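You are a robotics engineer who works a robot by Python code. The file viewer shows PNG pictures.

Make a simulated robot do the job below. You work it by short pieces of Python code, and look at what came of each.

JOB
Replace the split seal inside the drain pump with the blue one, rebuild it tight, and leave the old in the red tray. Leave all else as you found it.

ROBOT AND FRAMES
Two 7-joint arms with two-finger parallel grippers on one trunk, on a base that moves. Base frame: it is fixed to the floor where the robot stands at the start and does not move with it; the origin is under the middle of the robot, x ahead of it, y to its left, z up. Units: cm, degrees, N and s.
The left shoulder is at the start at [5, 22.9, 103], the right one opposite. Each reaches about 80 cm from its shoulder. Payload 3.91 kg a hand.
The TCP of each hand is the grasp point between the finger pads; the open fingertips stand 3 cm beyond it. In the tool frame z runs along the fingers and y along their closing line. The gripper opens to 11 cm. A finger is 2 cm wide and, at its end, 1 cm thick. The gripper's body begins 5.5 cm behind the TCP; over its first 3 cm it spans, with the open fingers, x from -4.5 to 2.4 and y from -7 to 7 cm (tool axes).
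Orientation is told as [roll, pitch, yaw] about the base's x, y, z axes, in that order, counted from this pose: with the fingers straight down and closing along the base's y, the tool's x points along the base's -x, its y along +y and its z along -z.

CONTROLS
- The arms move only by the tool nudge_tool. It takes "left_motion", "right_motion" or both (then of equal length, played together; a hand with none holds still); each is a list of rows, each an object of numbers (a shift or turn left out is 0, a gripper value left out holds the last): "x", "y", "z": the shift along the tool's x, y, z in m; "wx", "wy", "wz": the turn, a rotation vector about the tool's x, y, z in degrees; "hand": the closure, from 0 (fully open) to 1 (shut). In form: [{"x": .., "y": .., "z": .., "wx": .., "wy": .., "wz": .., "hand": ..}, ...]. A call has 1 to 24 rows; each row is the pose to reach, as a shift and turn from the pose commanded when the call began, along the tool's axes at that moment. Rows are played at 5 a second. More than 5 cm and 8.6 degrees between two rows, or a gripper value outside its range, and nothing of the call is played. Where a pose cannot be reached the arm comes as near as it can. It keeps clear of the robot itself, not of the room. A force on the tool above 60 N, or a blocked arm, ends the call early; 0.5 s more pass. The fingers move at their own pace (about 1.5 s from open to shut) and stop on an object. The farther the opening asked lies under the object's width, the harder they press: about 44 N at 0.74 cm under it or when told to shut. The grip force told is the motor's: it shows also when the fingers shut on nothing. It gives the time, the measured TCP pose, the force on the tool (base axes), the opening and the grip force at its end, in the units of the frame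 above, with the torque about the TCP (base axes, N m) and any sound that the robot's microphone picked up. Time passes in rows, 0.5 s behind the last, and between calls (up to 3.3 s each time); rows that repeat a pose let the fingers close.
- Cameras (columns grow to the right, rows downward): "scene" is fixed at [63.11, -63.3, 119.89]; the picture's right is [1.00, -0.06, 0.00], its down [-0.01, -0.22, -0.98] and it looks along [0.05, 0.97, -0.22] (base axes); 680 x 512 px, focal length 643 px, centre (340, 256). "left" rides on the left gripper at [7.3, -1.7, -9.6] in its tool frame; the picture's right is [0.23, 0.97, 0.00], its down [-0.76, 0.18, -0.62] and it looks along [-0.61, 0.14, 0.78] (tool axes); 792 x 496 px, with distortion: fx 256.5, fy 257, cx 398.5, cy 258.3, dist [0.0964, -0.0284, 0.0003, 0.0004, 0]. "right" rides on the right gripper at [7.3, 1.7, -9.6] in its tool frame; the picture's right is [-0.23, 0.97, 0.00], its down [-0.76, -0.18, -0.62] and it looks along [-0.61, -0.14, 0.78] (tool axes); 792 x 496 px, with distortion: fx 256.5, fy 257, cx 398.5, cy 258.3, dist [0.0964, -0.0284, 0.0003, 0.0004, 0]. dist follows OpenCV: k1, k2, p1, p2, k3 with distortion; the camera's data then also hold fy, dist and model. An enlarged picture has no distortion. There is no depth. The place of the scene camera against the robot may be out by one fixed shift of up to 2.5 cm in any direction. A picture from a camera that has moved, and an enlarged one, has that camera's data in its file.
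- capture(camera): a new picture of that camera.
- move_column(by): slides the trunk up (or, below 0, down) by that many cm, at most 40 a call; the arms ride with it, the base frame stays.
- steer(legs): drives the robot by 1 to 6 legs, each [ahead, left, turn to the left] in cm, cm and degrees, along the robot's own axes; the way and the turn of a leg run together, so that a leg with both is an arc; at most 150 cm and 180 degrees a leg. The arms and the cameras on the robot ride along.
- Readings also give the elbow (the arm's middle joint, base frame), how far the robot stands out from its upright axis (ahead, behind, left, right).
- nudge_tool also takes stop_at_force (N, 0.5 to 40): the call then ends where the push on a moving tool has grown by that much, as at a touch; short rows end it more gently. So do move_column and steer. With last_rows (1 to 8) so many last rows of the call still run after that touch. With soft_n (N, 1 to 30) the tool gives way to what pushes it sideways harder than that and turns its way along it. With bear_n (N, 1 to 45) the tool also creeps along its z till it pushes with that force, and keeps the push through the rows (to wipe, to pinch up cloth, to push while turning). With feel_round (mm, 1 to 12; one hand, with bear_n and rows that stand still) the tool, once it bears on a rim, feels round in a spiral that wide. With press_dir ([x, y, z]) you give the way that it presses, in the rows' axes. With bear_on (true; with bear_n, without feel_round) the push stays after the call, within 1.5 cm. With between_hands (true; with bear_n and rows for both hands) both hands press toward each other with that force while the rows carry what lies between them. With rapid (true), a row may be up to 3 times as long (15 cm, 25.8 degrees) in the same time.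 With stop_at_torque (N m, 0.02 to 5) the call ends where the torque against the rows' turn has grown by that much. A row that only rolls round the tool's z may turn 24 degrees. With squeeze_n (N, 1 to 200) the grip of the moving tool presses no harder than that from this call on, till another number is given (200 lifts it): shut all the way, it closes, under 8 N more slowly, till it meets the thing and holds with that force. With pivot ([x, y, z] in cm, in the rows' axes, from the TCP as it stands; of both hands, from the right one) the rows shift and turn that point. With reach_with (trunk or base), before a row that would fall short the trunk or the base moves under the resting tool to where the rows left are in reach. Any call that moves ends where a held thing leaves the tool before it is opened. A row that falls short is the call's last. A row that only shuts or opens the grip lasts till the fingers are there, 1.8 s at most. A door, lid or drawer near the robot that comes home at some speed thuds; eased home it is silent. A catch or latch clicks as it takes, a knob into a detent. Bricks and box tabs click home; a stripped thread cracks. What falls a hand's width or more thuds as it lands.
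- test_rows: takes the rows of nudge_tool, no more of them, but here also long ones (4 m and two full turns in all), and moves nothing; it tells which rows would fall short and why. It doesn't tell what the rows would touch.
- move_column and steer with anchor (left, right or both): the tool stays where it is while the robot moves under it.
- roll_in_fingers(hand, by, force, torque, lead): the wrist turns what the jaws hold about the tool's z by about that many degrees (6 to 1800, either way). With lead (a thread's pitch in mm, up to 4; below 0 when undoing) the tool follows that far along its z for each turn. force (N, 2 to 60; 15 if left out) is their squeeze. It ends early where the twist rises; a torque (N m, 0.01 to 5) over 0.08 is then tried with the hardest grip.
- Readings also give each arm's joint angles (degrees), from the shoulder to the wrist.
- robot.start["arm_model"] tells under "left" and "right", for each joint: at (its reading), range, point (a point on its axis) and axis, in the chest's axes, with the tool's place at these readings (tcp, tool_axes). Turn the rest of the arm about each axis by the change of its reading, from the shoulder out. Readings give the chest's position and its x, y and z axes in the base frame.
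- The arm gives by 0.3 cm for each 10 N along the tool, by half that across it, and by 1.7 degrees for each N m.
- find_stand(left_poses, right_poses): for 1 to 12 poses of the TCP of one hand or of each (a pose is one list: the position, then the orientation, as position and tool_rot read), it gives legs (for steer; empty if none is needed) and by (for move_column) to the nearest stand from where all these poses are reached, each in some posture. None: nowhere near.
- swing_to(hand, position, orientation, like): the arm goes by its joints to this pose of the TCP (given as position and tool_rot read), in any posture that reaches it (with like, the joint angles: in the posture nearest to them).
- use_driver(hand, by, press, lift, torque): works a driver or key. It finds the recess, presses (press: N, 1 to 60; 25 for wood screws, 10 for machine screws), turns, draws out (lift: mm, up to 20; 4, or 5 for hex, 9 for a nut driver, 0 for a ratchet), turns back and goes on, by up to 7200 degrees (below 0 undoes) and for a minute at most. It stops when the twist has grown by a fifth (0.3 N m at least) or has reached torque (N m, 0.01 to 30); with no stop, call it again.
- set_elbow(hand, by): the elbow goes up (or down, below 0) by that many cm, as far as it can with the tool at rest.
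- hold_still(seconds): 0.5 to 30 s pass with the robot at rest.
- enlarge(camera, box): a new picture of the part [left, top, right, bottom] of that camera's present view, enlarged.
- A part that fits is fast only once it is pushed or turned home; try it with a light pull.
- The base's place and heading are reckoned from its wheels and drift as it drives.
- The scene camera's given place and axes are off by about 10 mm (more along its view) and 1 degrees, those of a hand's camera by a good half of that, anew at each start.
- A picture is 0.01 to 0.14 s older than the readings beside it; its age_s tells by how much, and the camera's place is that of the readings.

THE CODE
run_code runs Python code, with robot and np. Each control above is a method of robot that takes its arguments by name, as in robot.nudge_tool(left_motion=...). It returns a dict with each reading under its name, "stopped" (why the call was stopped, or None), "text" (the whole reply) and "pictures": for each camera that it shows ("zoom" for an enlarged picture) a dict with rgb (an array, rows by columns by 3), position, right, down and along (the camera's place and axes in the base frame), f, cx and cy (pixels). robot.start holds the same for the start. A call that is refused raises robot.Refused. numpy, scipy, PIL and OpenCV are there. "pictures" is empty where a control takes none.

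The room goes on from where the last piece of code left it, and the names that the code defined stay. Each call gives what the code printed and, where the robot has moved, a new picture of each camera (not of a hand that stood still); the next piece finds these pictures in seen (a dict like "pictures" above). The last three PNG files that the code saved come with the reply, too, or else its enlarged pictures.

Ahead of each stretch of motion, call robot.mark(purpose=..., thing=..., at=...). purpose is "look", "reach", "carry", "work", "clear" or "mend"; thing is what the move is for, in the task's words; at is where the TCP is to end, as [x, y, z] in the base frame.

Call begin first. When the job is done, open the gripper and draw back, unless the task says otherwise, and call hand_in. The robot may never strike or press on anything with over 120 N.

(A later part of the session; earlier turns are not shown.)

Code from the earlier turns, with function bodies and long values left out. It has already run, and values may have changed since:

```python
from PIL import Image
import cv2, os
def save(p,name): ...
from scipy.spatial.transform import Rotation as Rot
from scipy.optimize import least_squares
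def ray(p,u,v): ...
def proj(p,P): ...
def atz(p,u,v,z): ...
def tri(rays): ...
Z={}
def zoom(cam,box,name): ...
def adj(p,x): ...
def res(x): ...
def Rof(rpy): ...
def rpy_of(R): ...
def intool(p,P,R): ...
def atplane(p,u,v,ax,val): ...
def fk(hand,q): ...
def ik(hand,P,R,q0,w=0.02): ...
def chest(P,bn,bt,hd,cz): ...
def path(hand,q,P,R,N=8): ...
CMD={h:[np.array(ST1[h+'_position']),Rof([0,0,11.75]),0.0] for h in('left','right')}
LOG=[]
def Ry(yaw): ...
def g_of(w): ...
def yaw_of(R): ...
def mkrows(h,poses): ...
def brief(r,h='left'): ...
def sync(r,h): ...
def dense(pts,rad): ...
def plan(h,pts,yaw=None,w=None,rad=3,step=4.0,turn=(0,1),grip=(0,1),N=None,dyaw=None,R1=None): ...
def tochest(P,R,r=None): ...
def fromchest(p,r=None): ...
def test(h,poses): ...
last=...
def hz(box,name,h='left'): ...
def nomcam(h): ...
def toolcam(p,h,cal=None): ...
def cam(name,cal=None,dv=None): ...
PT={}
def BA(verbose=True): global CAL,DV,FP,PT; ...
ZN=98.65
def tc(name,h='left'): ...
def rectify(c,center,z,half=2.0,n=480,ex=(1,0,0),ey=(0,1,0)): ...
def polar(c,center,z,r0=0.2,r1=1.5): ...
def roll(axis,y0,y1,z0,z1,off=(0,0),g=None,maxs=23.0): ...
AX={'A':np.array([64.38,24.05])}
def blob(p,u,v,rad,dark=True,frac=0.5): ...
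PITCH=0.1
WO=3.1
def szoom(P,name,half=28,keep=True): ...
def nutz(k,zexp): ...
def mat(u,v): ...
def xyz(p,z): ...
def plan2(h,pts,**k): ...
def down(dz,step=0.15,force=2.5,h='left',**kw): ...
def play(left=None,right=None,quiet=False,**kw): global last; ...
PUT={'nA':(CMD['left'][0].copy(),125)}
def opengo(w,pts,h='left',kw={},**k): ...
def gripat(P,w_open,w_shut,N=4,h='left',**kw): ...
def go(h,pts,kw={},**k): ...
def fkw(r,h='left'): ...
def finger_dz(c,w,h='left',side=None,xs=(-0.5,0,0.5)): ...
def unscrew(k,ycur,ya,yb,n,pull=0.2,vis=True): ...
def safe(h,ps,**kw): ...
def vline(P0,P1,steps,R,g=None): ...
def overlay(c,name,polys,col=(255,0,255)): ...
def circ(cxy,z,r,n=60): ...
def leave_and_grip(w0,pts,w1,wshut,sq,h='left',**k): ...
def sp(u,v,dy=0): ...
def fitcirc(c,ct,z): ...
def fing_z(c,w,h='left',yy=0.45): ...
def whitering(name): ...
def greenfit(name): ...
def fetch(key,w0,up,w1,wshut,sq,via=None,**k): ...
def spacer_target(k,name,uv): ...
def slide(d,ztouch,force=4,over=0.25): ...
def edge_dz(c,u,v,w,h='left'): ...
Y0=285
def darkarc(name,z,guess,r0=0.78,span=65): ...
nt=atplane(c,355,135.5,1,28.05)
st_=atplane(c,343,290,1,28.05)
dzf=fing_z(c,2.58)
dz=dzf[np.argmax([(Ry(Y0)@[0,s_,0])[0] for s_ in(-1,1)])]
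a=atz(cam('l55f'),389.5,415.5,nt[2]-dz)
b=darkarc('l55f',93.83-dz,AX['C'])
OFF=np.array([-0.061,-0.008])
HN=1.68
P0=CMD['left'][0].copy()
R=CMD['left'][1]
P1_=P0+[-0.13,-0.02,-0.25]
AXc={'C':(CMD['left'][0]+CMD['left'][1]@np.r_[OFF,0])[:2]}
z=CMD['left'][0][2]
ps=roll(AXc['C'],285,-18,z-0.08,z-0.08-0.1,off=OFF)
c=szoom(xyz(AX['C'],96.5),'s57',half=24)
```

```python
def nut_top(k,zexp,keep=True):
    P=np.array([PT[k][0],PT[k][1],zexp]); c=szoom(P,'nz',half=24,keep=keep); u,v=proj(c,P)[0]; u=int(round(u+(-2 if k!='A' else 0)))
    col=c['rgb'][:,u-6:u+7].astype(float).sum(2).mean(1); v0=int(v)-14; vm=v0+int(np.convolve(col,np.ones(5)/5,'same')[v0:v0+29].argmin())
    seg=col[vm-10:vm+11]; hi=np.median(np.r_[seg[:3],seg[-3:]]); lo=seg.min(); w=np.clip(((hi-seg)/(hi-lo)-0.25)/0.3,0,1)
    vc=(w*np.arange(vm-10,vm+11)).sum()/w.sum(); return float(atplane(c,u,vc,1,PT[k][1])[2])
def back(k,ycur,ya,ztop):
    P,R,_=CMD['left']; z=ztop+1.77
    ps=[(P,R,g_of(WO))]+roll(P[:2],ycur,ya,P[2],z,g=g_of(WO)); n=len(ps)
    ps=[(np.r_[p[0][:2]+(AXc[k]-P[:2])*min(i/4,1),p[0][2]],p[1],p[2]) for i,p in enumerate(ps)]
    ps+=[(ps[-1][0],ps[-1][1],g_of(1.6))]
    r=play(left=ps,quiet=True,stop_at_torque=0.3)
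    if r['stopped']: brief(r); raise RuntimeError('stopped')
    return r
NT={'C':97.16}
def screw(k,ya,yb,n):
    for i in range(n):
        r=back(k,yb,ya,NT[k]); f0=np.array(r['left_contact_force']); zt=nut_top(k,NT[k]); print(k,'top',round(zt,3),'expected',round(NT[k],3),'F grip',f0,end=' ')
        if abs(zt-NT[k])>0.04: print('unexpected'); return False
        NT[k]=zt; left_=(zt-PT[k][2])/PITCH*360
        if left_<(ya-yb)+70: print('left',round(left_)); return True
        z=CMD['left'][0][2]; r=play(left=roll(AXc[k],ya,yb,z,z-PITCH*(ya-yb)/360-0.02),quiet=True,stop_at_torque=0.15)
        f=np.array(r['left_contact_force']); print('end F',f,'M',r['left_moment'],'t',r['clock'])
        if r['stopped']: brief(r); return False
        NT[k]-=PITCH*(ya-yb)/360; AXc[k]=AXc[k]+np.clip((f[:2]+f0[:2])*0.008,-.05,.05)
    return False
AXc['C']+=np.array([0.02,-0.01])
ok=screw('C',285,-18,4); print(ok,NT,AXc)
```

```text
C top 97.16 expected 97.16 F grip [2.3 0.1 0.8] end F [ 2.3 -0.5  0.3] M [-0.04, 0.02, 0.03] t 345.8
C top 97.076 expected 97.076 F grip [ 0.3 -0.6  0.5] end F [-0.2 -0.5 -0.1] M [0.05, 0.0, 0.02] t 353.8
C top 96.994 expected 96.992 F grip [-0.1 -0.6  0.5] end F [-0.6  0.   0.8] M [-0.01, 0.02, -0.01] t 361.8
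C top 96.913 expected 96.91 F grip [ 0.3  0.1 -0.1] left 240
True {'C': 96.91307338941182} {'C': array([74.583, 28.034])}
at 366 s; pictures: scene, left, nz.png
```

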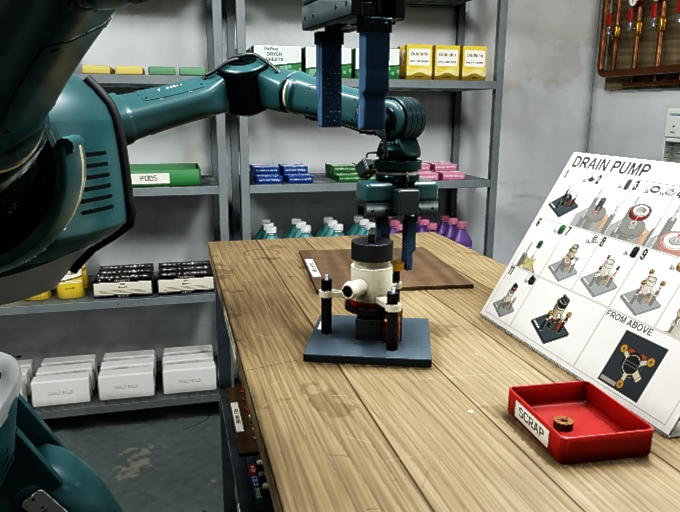

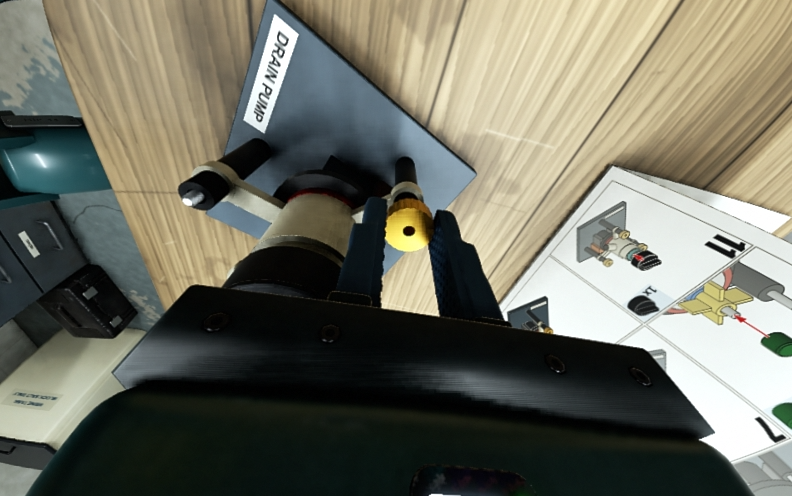

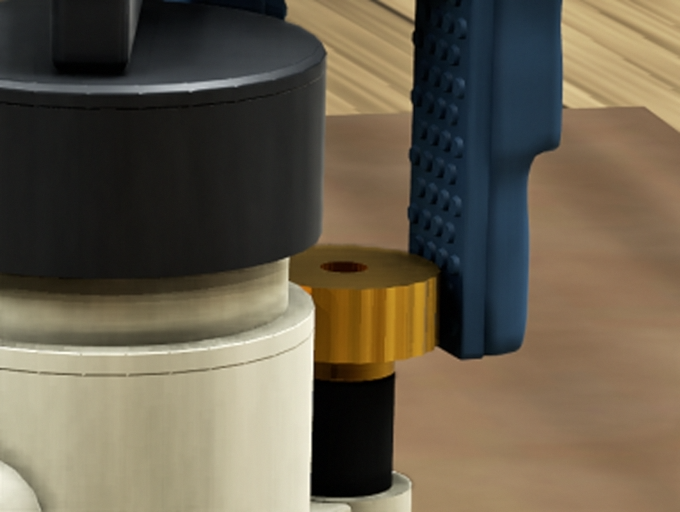

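```python
print('original top',atplane(cam('s12'),335,294,1,PT['C'][1])[2])
def finish(k,ya,left_,ymin,torque=0.2,slow=8):
    z=CMD['left'][0][2]; fast=max(left_-60,0); steps=[]
    if fast>25:
        n=int(np.ceil(fast/22.5))+1; w=np.ones(n); w[0]=0.5; w[-1]=0.6; steps=list(fast*w/w.sum())
    while len(steps)<24 and ya-sum(steps)-slow>=ymin: steps.append(slow)
    ps=[(xyz(AXc[k],z-PITCH*a/360),Ry(ya-a),None) for a in np.cumsum(steps)]
    r=play(left=ps,stop_at_torque=torque); print('turned',(ya-yaw_of(CMD['left'][1]))%360); return r
hz([340,170,480,258],'k0')
r=finish('C',285,235,-20)
hz([340,170,480,258],'k1'); c=szoom(xyz(AX['O'],94),'s58',half=75)
```

```text
original top 96.84188955183978
t=371.5 left pos=[74.72, 27.97, 98.62] rot=[0.1, -0.2, 26.8] F=[-0.7, 0.5, 0.1] M=[0.05, -0.03, -0.11] w=2.55 gf=23.5 q=[98.1, 21.8, -96.4, 78.7, -82.1, 88.2, -108.7] chest=114.39 stop=stopped in row 20 (left hand): the torque grew by the amount asked; the commanded pose is now the measured one
   > left joints allow a turn about the tool's z of: [60.0, -300.0]
   > stopped in row 20 (left hand): the torque grew by the amount asked; the commanded pose is now the measured one
   cmd [74.72 27.97 98.62] [ 0.1 -0.2 26.8]
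turned 258.2
at 371 s; pictures: scene, left, k0.png, k1.png, s58.png
```

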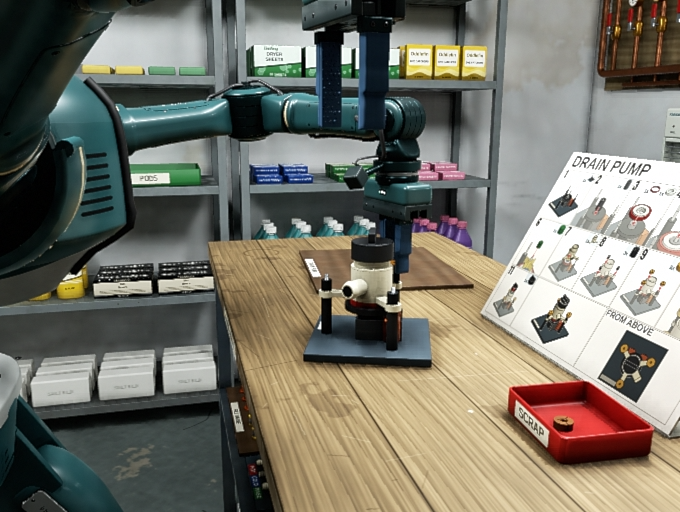

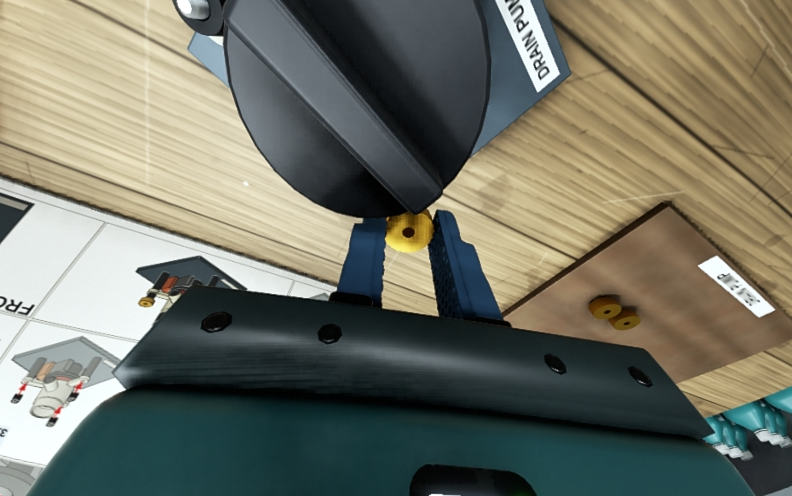

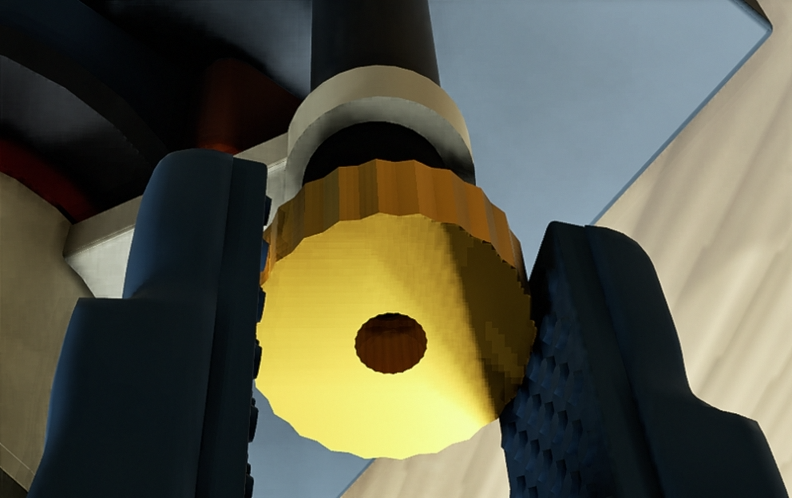

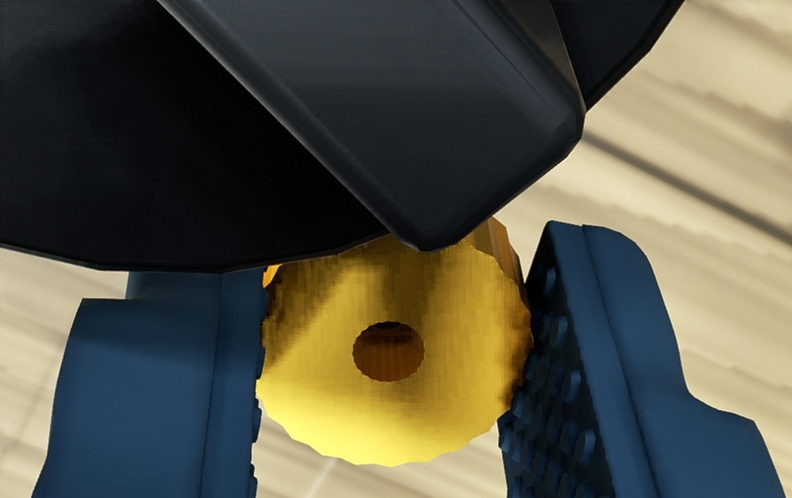

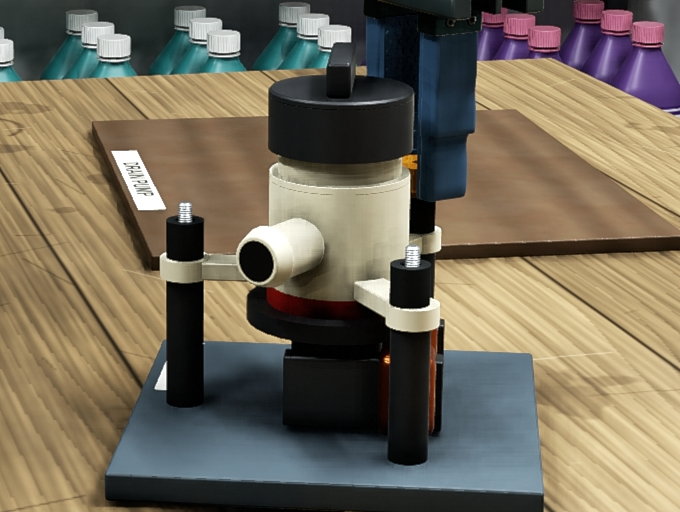

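```python
def knurl(name,uv,zt=1.8,sector=(120,240)):
    t=tc(name); ce=atplane(t,*uv,2,zt); im=polar(t,ce[:2],zt,1.15,1.45).astype(float)
    br=im[...,0]-im[...,2]; th=np.arange(0,360,0.25); k=(th>=sector[0])&(th<sector[1])
    inner=br[5:25].mean(0); prof=(br>0.55*inner[None]).sum(0).astype(float)[k]; prof-=np.polyval(np.polyfit(th[k],prof,2),th[k])
    z=(prof*np.exp(1j*np.radians(th[k]*24))).sum(); return round(float(np.degrees(np.angle(z))/24%15),2),round(float(abs(z)/k.sum()),1)
print(knurl('k0',(391,343)),knurl('k1',(389,351)))
def snug(deg,torque,step=1.5):
    P,R,_=CMD['left']; n=int(deg/step)
    return play(left=[(P.copy(),R@Rot.from_euler('z',step*(i+1),degrees=True).as_matrix(),None) for i in range(n)],stop_at_torque=torque)
r=snug(15,0.45)
hz([340,170,480,258],'k2'); print(knurl('k2',(389,351))); c=szoom(xyz(AX['O'],94),'s59',half=75)
print('plate moved px',cv2.phaseCorrelate(Z['s58']['rgb'][330:,90:560].mean(2),Z['s59']['rgb'][330:,90:560].mean(2)))
```

```text
(11.76, 6.2) (0.43, 5.0)
t=375.6 left pos=[74.75, 28.0, 98.62] rot=[0.0, 0.0, 12.6] F=[-0.3, -0.2, -0.8] M=[0.0, -0.03, 0.34] w=2.55 gf=23.5 q=[97.6, 21.9, -95.7, 78.5, -82.6, 88.7, -122.9] chest=114.39 stop=None
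   > left joints allow a turn about the tool's z of: [40.0, -300.0]
   cmd [74.72 27.97 98.62] [ 0.148 -0.167 11.8  ]
(10.44, 2.8)
plate moved px ((-0.0027939065971622767, 0.010221531237220916), 0.9871489260469339)
at 376 s; pictures: scene, left, k2.png, s59.png
```

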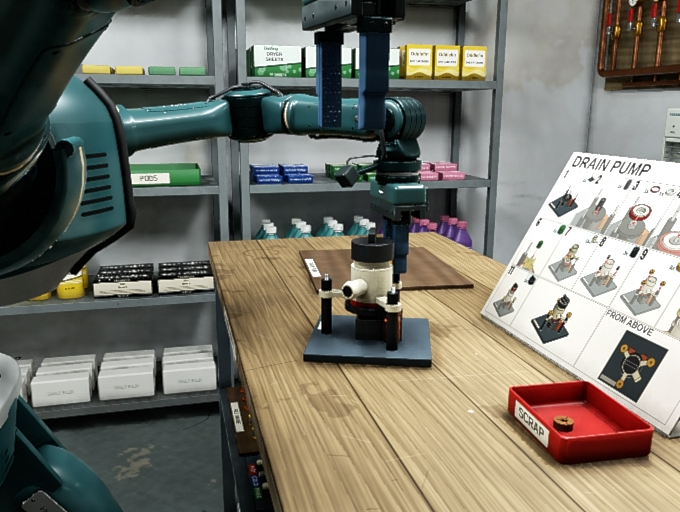

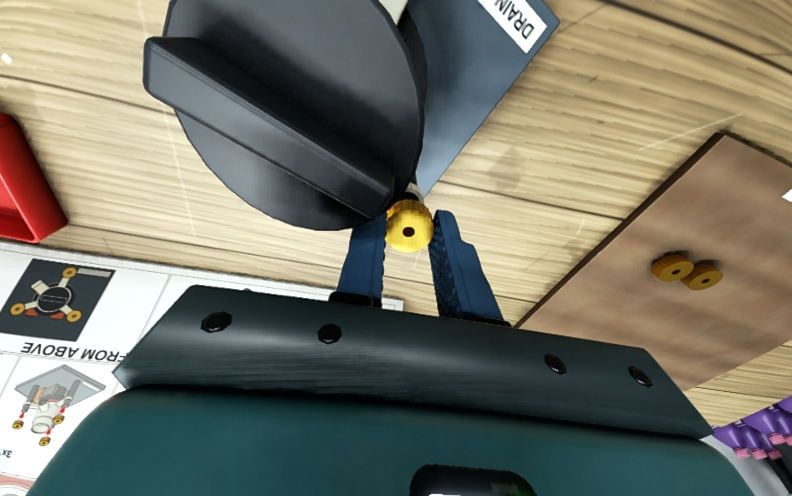

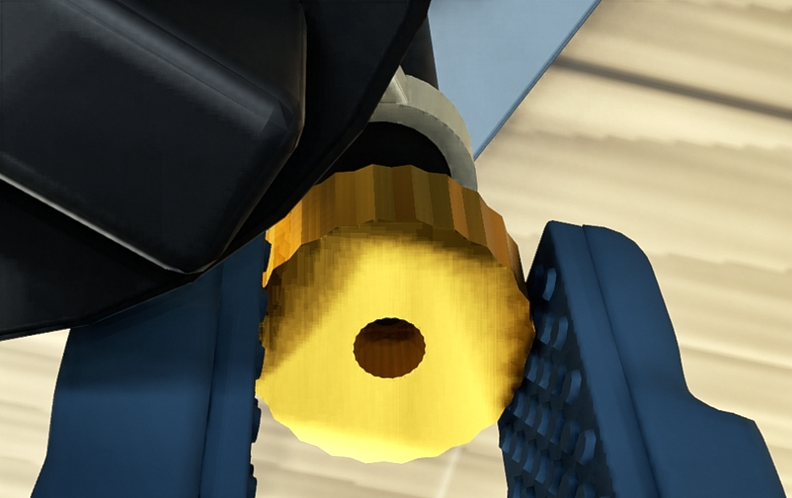

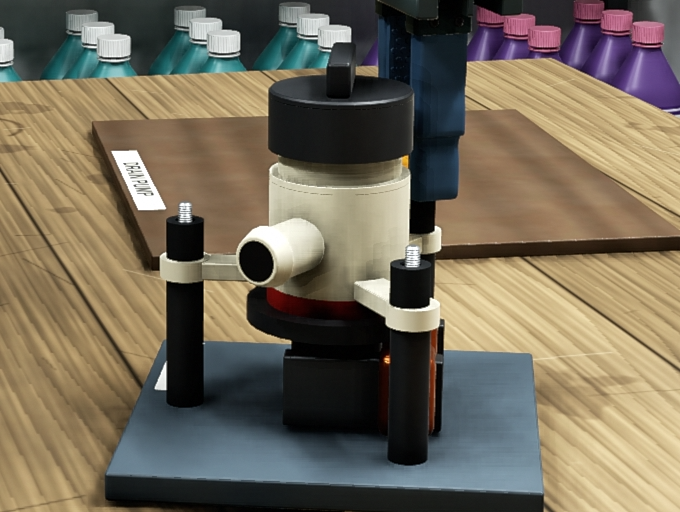

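```python
print(fkw(last)[0],rpy_of(fkw(last)[1]))
CMD['left'][1]=Rof([0.07,-0.08,11.8])
robot.mark(purpose="reach", thing="second thumb nut on the mat", at=PUT['nB'][0].tolist())
P0=CMD['left'][0].copy(); P=PUT['nB'][0]+[0,0,0.04]
r=leave_and_grip(3.2,[xyz(P0,104),[75.3,38,103],xyz(P,96),P],3.8,1.6,25,dyaw=125-11.8,turn=(0.1,0.95),rad=2.5,step=4.6)
hz([340,170,480,258],'l60f')
def samebox(old,name):
    p=Z[old]; s0_=robot.start['pictures']['scene']; k=p['f']/s0_['f']; H,W=p['rgb'].shape[:2]
    u0=s0_['cx']-p['cx']/k; v0=s0_['cy']-p['cy']/k; box=[u0,v0,u0+W/k,v0+H/k]; cu,cv_=(box[0]+box[2])/2,(box[1]+box[3])/2; hh=H/k/2
    q=robot.enlarge(camera='scene',box=[int(round(x)) for x in(cu-hh,cv_-hh,cu+hh,cv_+hh)])['pictures']['zoom']; Z[name]=q; print(p['f'],p['cx'],p['cy'],'|',q['f'],q['cx'],q['cy']); return q
def vshift(old,new,box):
    a=Z[old]['rgb'].astype(np.float32); b=Z[new]['rgb'].astype(np.float32); x0,y0,x1,y1=box
    f=lambda im:(lambda g:(g-g.mean())/g.std())(im[y0:y1,x0:x1,0])
    best=min((float(((f(cv2.warpAffine(b,np.float32([[1,0,0],[0,1,-d]]),b.shape[1::-1],flags=cv2.INTER_CUBIC))-f(a))**2).mean()),round(float(d),2)) for d in np.arange(-3,3,0.05)); return best
q=samebox('s12','n12'); print('hole',vshift('s12','n12',(320,284,360,304)),'post',vshift('s12','n12',(330,460,385,485)))
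Image.fromarray(np.hstack([Z['s12']['rgb'][250:490,280:430],q['rgb'][250:490,280:430]])).resize((900,720),Image.LANCZOS).save('cmp.png')
```

```text
[74.675 28.082 99.178] [ 0.1   -0.028 12.649]
21 rows
t=381.5 left pos=[72.74, 56.44, 90.29] rot=[-0.2, -0.1, 125.0] F=[-1.1, 0.3, 0.2] M=[0.01, 0.05, -0.02] w=2.58 gf=26.5 q=[91.2, 46.5, -103.1, 65.0, -84.2, 79.3, -48.9] chest=114.52 stop=None
   > left joints allow a turn about the tool's z of: [120.0, -220.0]
   cmd [72.917 56.388 90.13 ] [  0.   0. 125.]
5488.7 -137.9 238.9 | 5488.7 -137.9 238.9
hole (0.018464120104908943, -0.0) post (0.07071524858474731, 0.15)
at 381 s; pictures: scene, left, l60f.png, cmp.png
```

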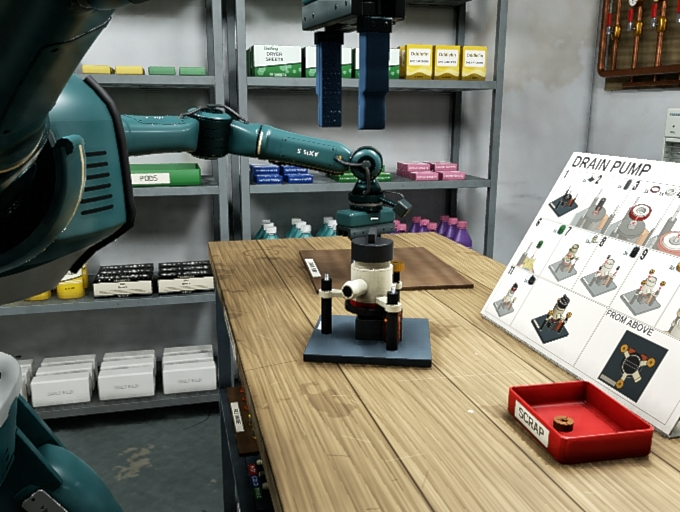

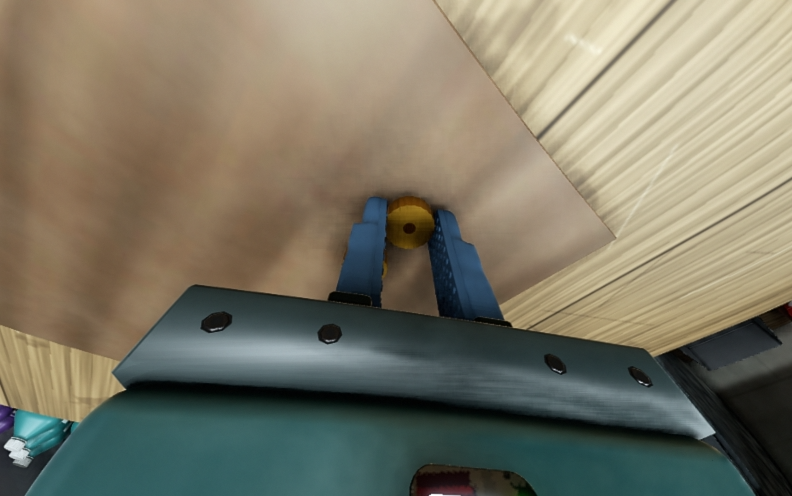

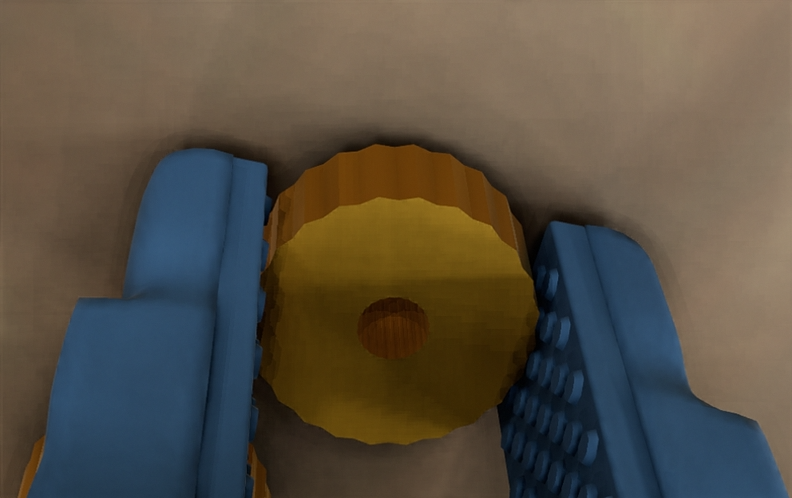

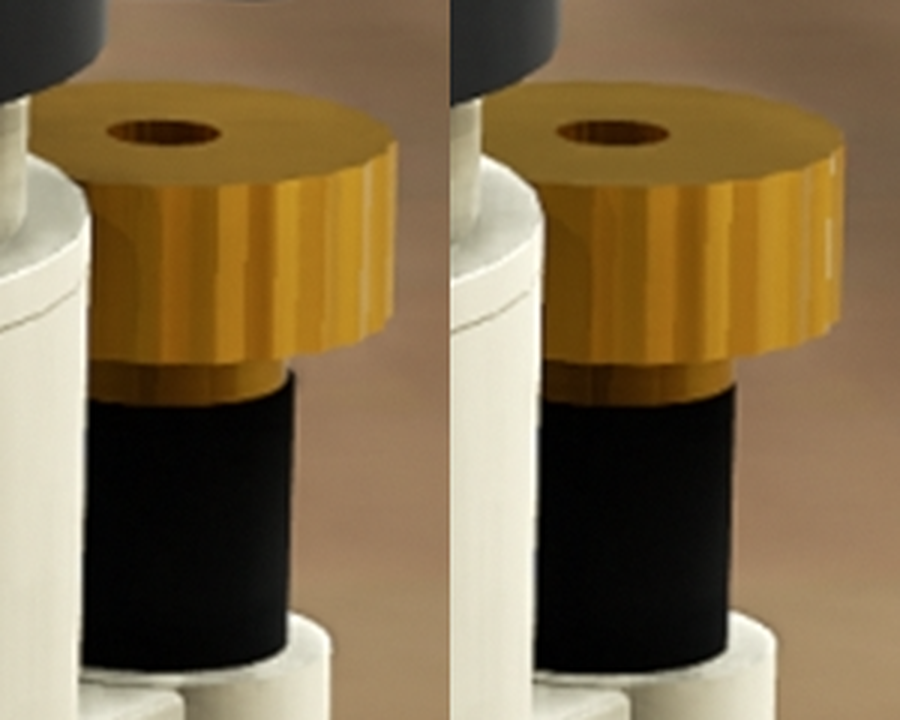

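```python
off=atplane(tc('l60f'),393,328,2,1.93); print(off); off[2]=0
Y0=235; T=np.array([72.95,17.08])-(Ry(Y0)@off)[:2]; P=CMD['left'][0].copy()
robot.mark(purpose="carry", thing="second thumb nut, onto the right-hand stud", at=xyz(T,99.05).tolist())
ps=plan('left',[xyz(P,97.5),[73.5,34,108.8],xyz(T,108.8),xyz(T,100.2)],dyaw=110,turn=(0.03,0.92),rad=3,step=4.4); print(len(ps))
r=safe('left',ps)
hz([340,160,480,248],'l61f'); c=szoom(xyz(AX['B'],96.5),'s61',half=24); print(fing_z(c,2.58),fkw(last)[0]-CMD['left'][0])
```

```text
[ 0.127 -0.012  1.93 ]
18
t=385.6 left pos=[72.9, 17.06, 100.18] rot=[-0.4, -0.3, -125.1] F=[-0.6, -0.8, -0.7] M=[-0.01, 0.0, 0.0] w=2.55 gf=25.8 q=[106.5, 7.1, -104.7, 76.6, -70.6, 82.3, 109.1] chest=114.34 stop=None
   > left joints allow a turn about the tool's z of: [280.0, -80.0]
   cmd [ 72.887  16.969 100.2  ] [   0.    0. -125.]
[0.14, 0.1] [-0.088  0.033  0.543]
at 386 s; pictures: scene, left, l61f.png, s61.png
```

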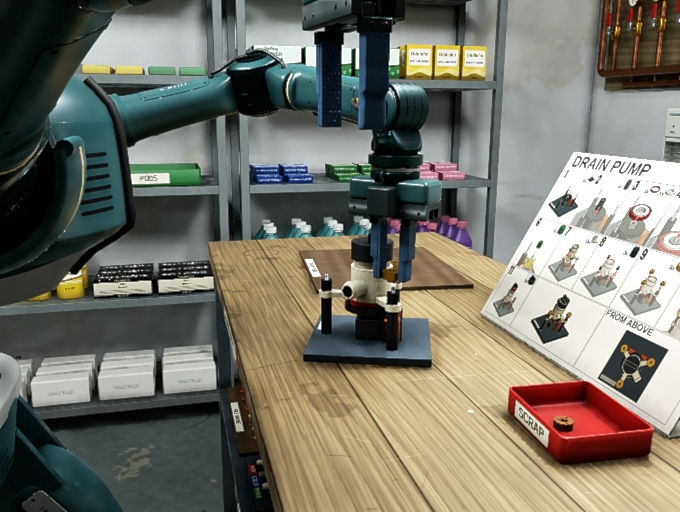

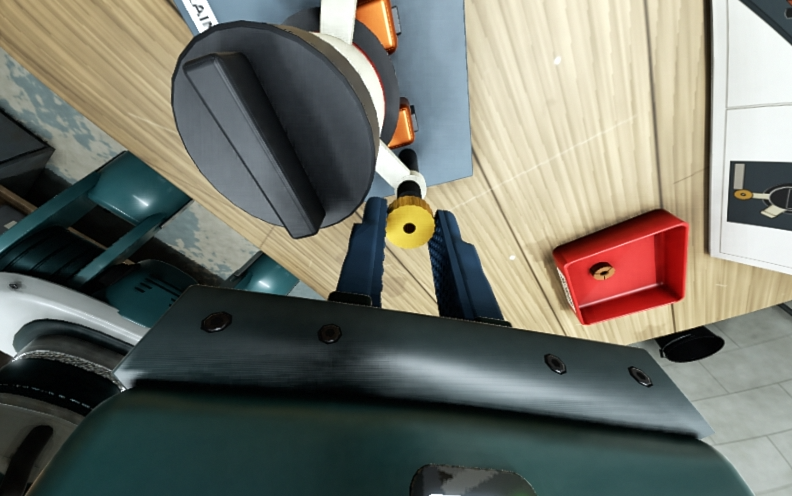

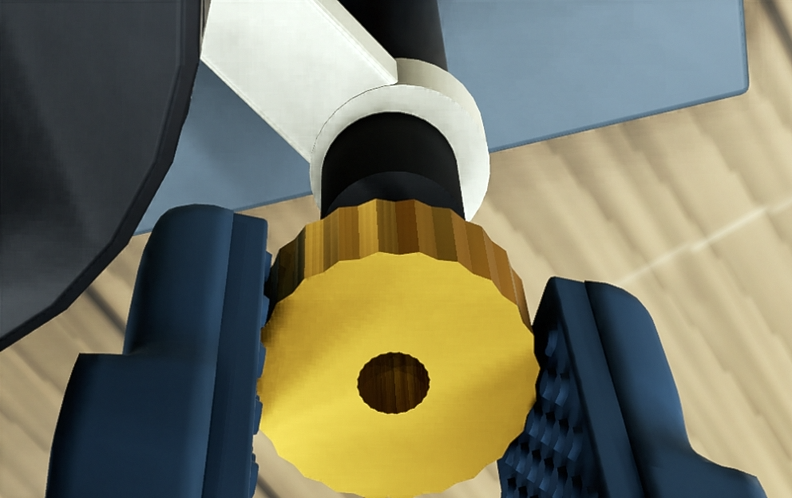

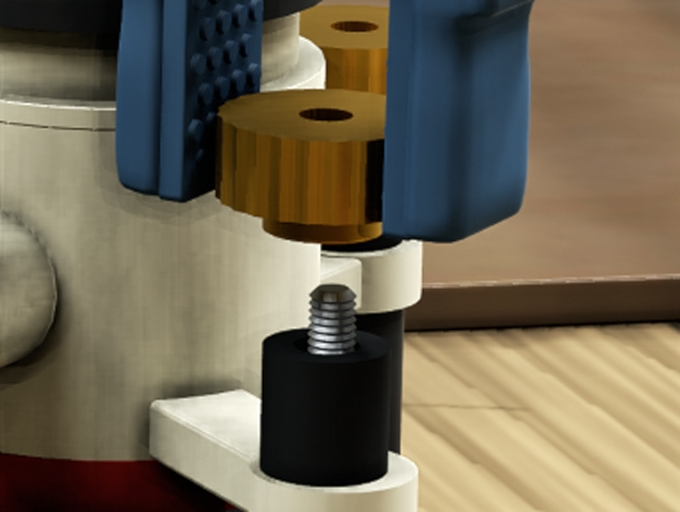

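```python
print('fk rpy',rpy_of(fkw(last)[1]),[rpy_of(fkw(e[3])[1]).round(2) for e in LOG[-3:]])
pc=Z['l61f']; nc=nomcam('left'); Rc_=np.c_[pc['right'],pc['down'],pc['along']]@np.c_[nc['right'],nc['down'],nc['along']].T; print('cam rpy',rpy_of(Rc_))
nt=atplane(c,326,115,1,17.15); st_=atplane(c,333,289,1,17.15); spx=atplane(c,324.5,420,1,17.15)[0]; print(nt,st_,'dx',st_[0]-nt[0],'spacer x rel stud',spx-st_[0])
dz=0.12; a=atz(cam('l61f'),393.5,383,nt[2]-dz); b=darkarc('l61f',93.83-dz,AX['B']); print(a,b,b[0]-a[:2]); it=Ry(Y0).T@(a-CMD['left'][0]); print('in tool',it)
# where the spacer was left, against the stud
h=cam('l49f'); print('spacer rel stud',atz(h,392,335,95.42)[:2]-atz(h,392.5,385,96.16)[:2])
```

```text
fk rpy [  -0.362   -0.278 -125.182] [array([ 0.1 , -0.03, 12.65]), array([ -0.12,  -0.15, 124.93]), array([  -0.36,   -0.28, -125.18])]
cam rpy [  -0.341   -0.137 -125.101]
[72.747 17.15  98.359] [72.882 17.15  96.146] dx 0.13529753759496543 spacer x rel stud -0.06844044278628303
[72.951 17.067 98.239] (array([73.052, 17.013]), 27, 0.003005093195788957) [ 0.101 -0.054]
in tool [ 0.117 -0.004  1.961]
spacer rel stud [-0.046  0.032]
at 386 s; pictures: none, as the robot has not moved
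```

```python
CMD['left'][0][2]+=0.11; CMD['left'][1]=Rof([-0.27,-0.2,Y0]); OFF=it[:2].copy(); HN=1.96
P0=CMD['left'][0].copy(); R=Ry(Y0); P1_=P0+[0.14,-0.07,-0.25]
r=play(left=[(P1_,R,None)]+vline(P1_,xyz(P1_,97.25+HN-0.25),[.2,.2,.2,.15,.15,.1,.1],R),stop_at_force=4)
hz([340,170,480,258],'l62f'); c=szoom(xyz(AX['B'],96.5),'s62',half=24); print(fing_z(c,2.56),nut_top('B',97.25,keep=False))
```

```text
t=387.8 left pos=[72.89, 17.0, 99.18] rot=[0.1, -0.1, -125.2] F=[-0.9, -0.3, -0.4] M=[0.03, 0.04, 0.0] w=2.55 gf=26.5 q=[105.6, 7.1, -105.3, 76.9, -71.7, 80.9, 109.5] chest=114.34 stop=stopped in row 8 (left hand): the force on the tool changed by as much as was asked; the commanded pose now lies on the row's line, as far along as the tool got
   > left joints allow a turn about the tool's z of: [280.0, -80.0]
   > stopped in row 8 (left hand): the force on the tool changed by as much as was asked; the commanded pose now lies on the row's line, as far along as the tool got
   cmd [73.027 16.899 99.179] [   0.    0. -125.]
[0.1, 0.05] 97.26163055077944
at 388 s; pictures: scene, left, l62f.png, s62.png
```

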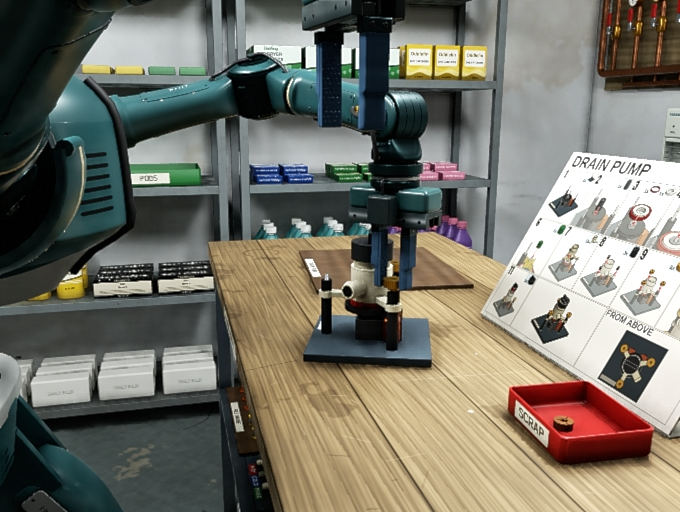

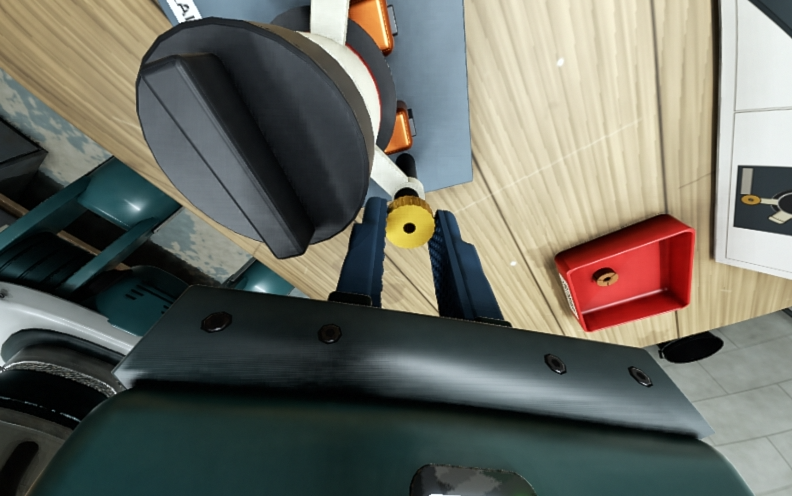

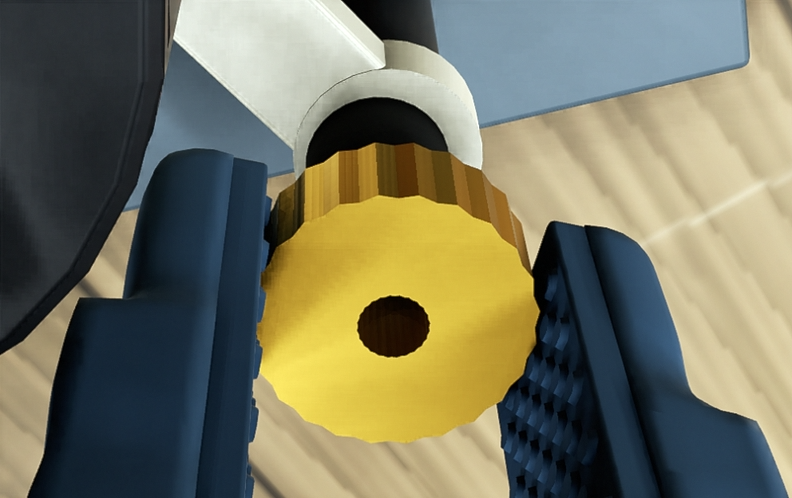

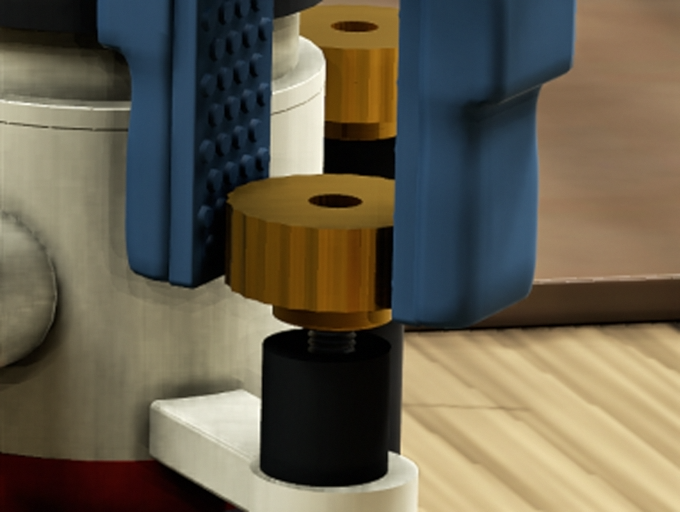

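```python
CMD['left'][0][2]+=0.05
AXc['B']=(CMD['left'][0]+CMD['left'][1]@np.r_[OFF,0])[:2]+[-0.01,0]; print(AXc)
robot.mark(purpose="work", thing="second thumb nut, screwed down on the right-hand stud", at=xyz(AXc['B'],ZN).tolist())
z=CMD['left'][0][2]
r=play(left=roll(AXc['B'],235,-30,z-0.08,z-0.08-0.09,off=OFF),stop_at_torque=0.15)
if not r['stopped']:
    NT['B']=97.262-0.1*265/360; AXc['B']+=np.clip(np.array(r['left_contact_force'][:2])*0.012,-.06,.06)
    ok=screw('B',285,-30,4); print(ok,NT,AXc)
```

```text
{'C': array([74.583, 28.034]), 'B': array([73.081, 16.997])}
t=390.7 left pos=[73.03, 17.05, 99.08] rot=[-0.1, -0.2, -30.1] F=[0.2, 0.7, 2.3] M=[0.0, 0.03, 0.02] w=2.55 gf=25.8 q=[95.7, 8.4, -91.3, 76.5, -84.4, 90.7, -153.9] chest=114.32 stop=None
   > left joints allow a turn about the tool's z of: [10.0, -330.0]
   cmd [73.184 16.942 99.059] [  0.   0. -30.]
B top 97.192 expected 97.188 F grip [ 0.2 -0.5 -0.5] end F [2.1 0.6 0.2] M [-0.18, 0.09, 0.01] t 398.6
B top 97.104 expected 97.104 F grip [ 0.4 -0.1  0.2] end F [ 2.3 -0.6  2.7] M [-0.05, -0.04, 0.01] t 406.5
B top 97.015 expected 97.017 F grip [-0.2 -0.1 -0.2] end F [0.4 1.1 0.2] M [0.04, 0.01, 0.07] t 414.6
B top 96.928 expected 96.927 F grip [ 0.1  0.5 -0.6] left 235
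True {'C': 96.91307338941182, 'B': 96.92788475455679} {'C': array([74.583, 28.034]), 'B': array([73.125, 17.009])}
at 419 s; pictures: scene, left, nz.png
```

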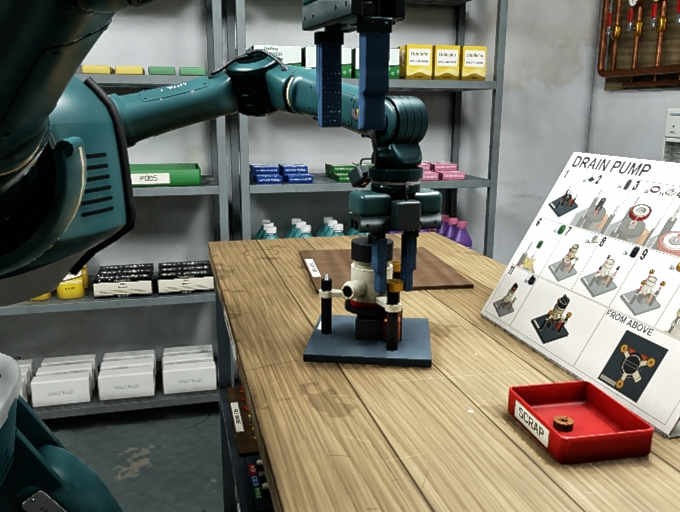

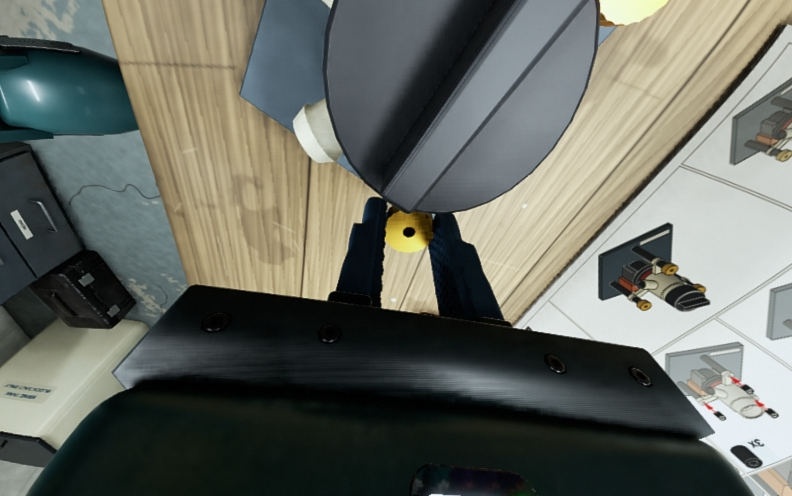

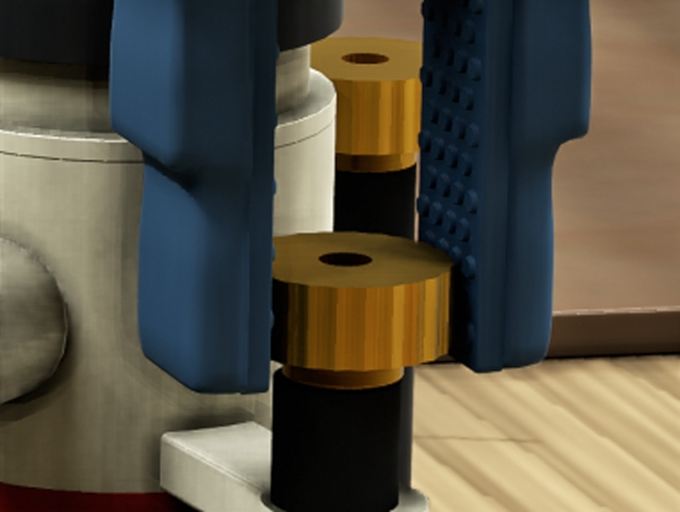

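```python
def home(k,ya,left_,extra=22):
    z=CMD['left'][0][2]; tail=[14,10,7,6,5,5,4,4,3,2]; fast=left_+extra-sum(tail); steps=[]
    if fast>0:
        n=int(np.ceil(fast/22.5))+1; w=np.ones(n); w[0]=0.5; w[-1]=0.85; steps=list(fast*w/w.sum())
    steps+=tail
    ps=[(xyz(AXc[k],z-PITCH*min(a,left_)/360),Ry(ya-a),None) for a in np.cumsum(steps)]
    return play(left=ps,stop_at_torque=0.7)
r=home('B',285,235)
c=szoom(xyz(AX['O'],94),'s63',half=75); print('plate moved px',cv2.phaseCorrelate(Z['s58']['rgb'][330:,90:560].mean(2),Z['s63']['rgb'][330:,90:560].mean(2)))
```

```text
t=423.8 left pos=[73.06, 17.15, 98.58] rot=[0.3, -0.1, 28.1] F=[-2.5, 1.1, -0.8] M=[-0.04, -0.01, 0.23] w=2.54 gf=23.4 q=[96.4, 8.3, -93.5, 76.7, -83.3, 89.1, -95.5] chest=114.53 stop=None
   > left joints allow a turn about the tool's z of: [70.0, -270.0]
   cmd [73.125 17.009 98.632] [ 0.  0. 28.]
plate moved px ((0.061753364440107816, 0.015337538363183967), 0.9477421942770885)
at 424 s; pictures: scene, left, s63.png
```

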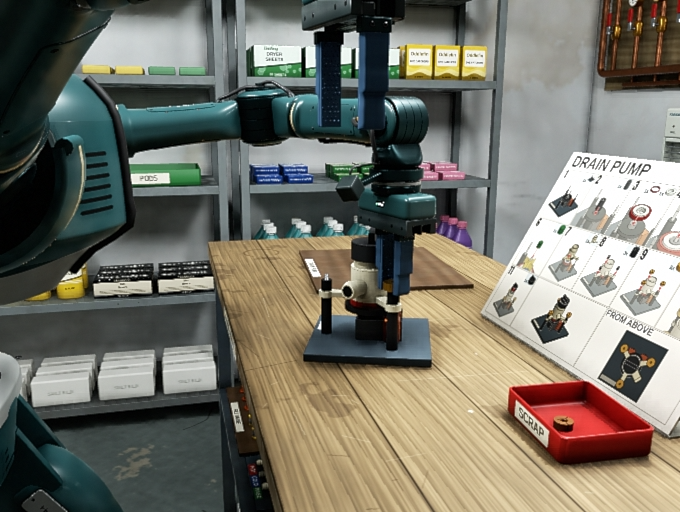

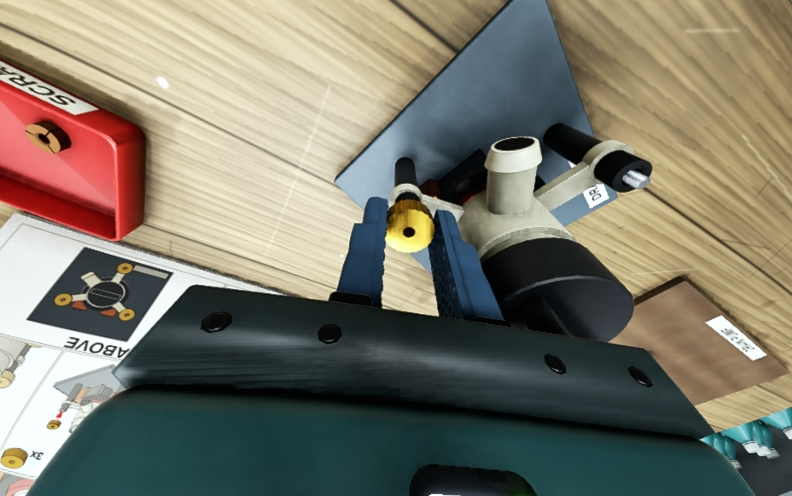

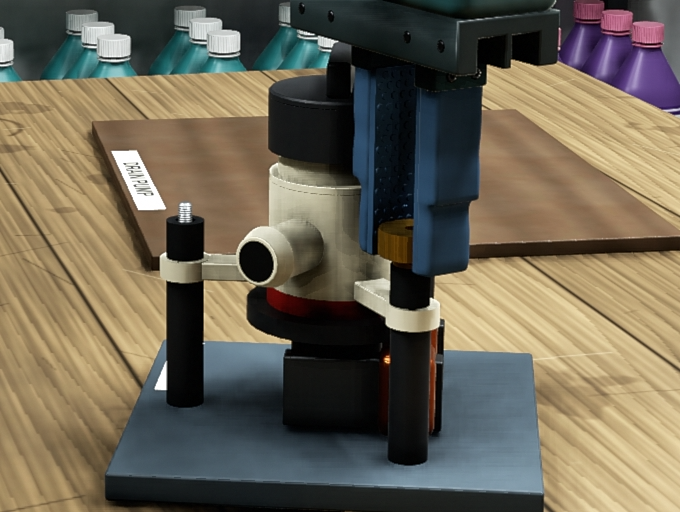

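```python
hz([340,170,480,258],'k3'); b=blob(Z['k3'],389,351,(45,38)); p0=knurl('k3',b)
r=snug(7.5,0.7)
hz([340,170,480,258],'k4'); b=blob(Z['k4'],389,351,(45,38)); p1=knurl('k4',b); print(p0,p1,'slip',(p0[0]-p1[0])%15)
```

```text
t=425.0 left pos=[73.07, 17.16, 98.58] rot=[0.1, -0.1, 21.3] F=[0.4, 0.1, -0.8] M=[0.0, 0.02, 0.34] w=2.54 gf=23.7 q=[96.2, 8.4, -93.3, 76.8, -83.6, 89.2, -102.3] chest=114.53 stop=None
   > left joints allow a turn about the tool's z of: [70.0, -280.0]
   cmd [73.125 17.009 98.632] [ 0.   0.  20.5]
(14.92, 4.3) (13.78, 2.3) slip 1.1400000000000006
at 425 s; pictures: scene, left, k3.png, k4.png
```

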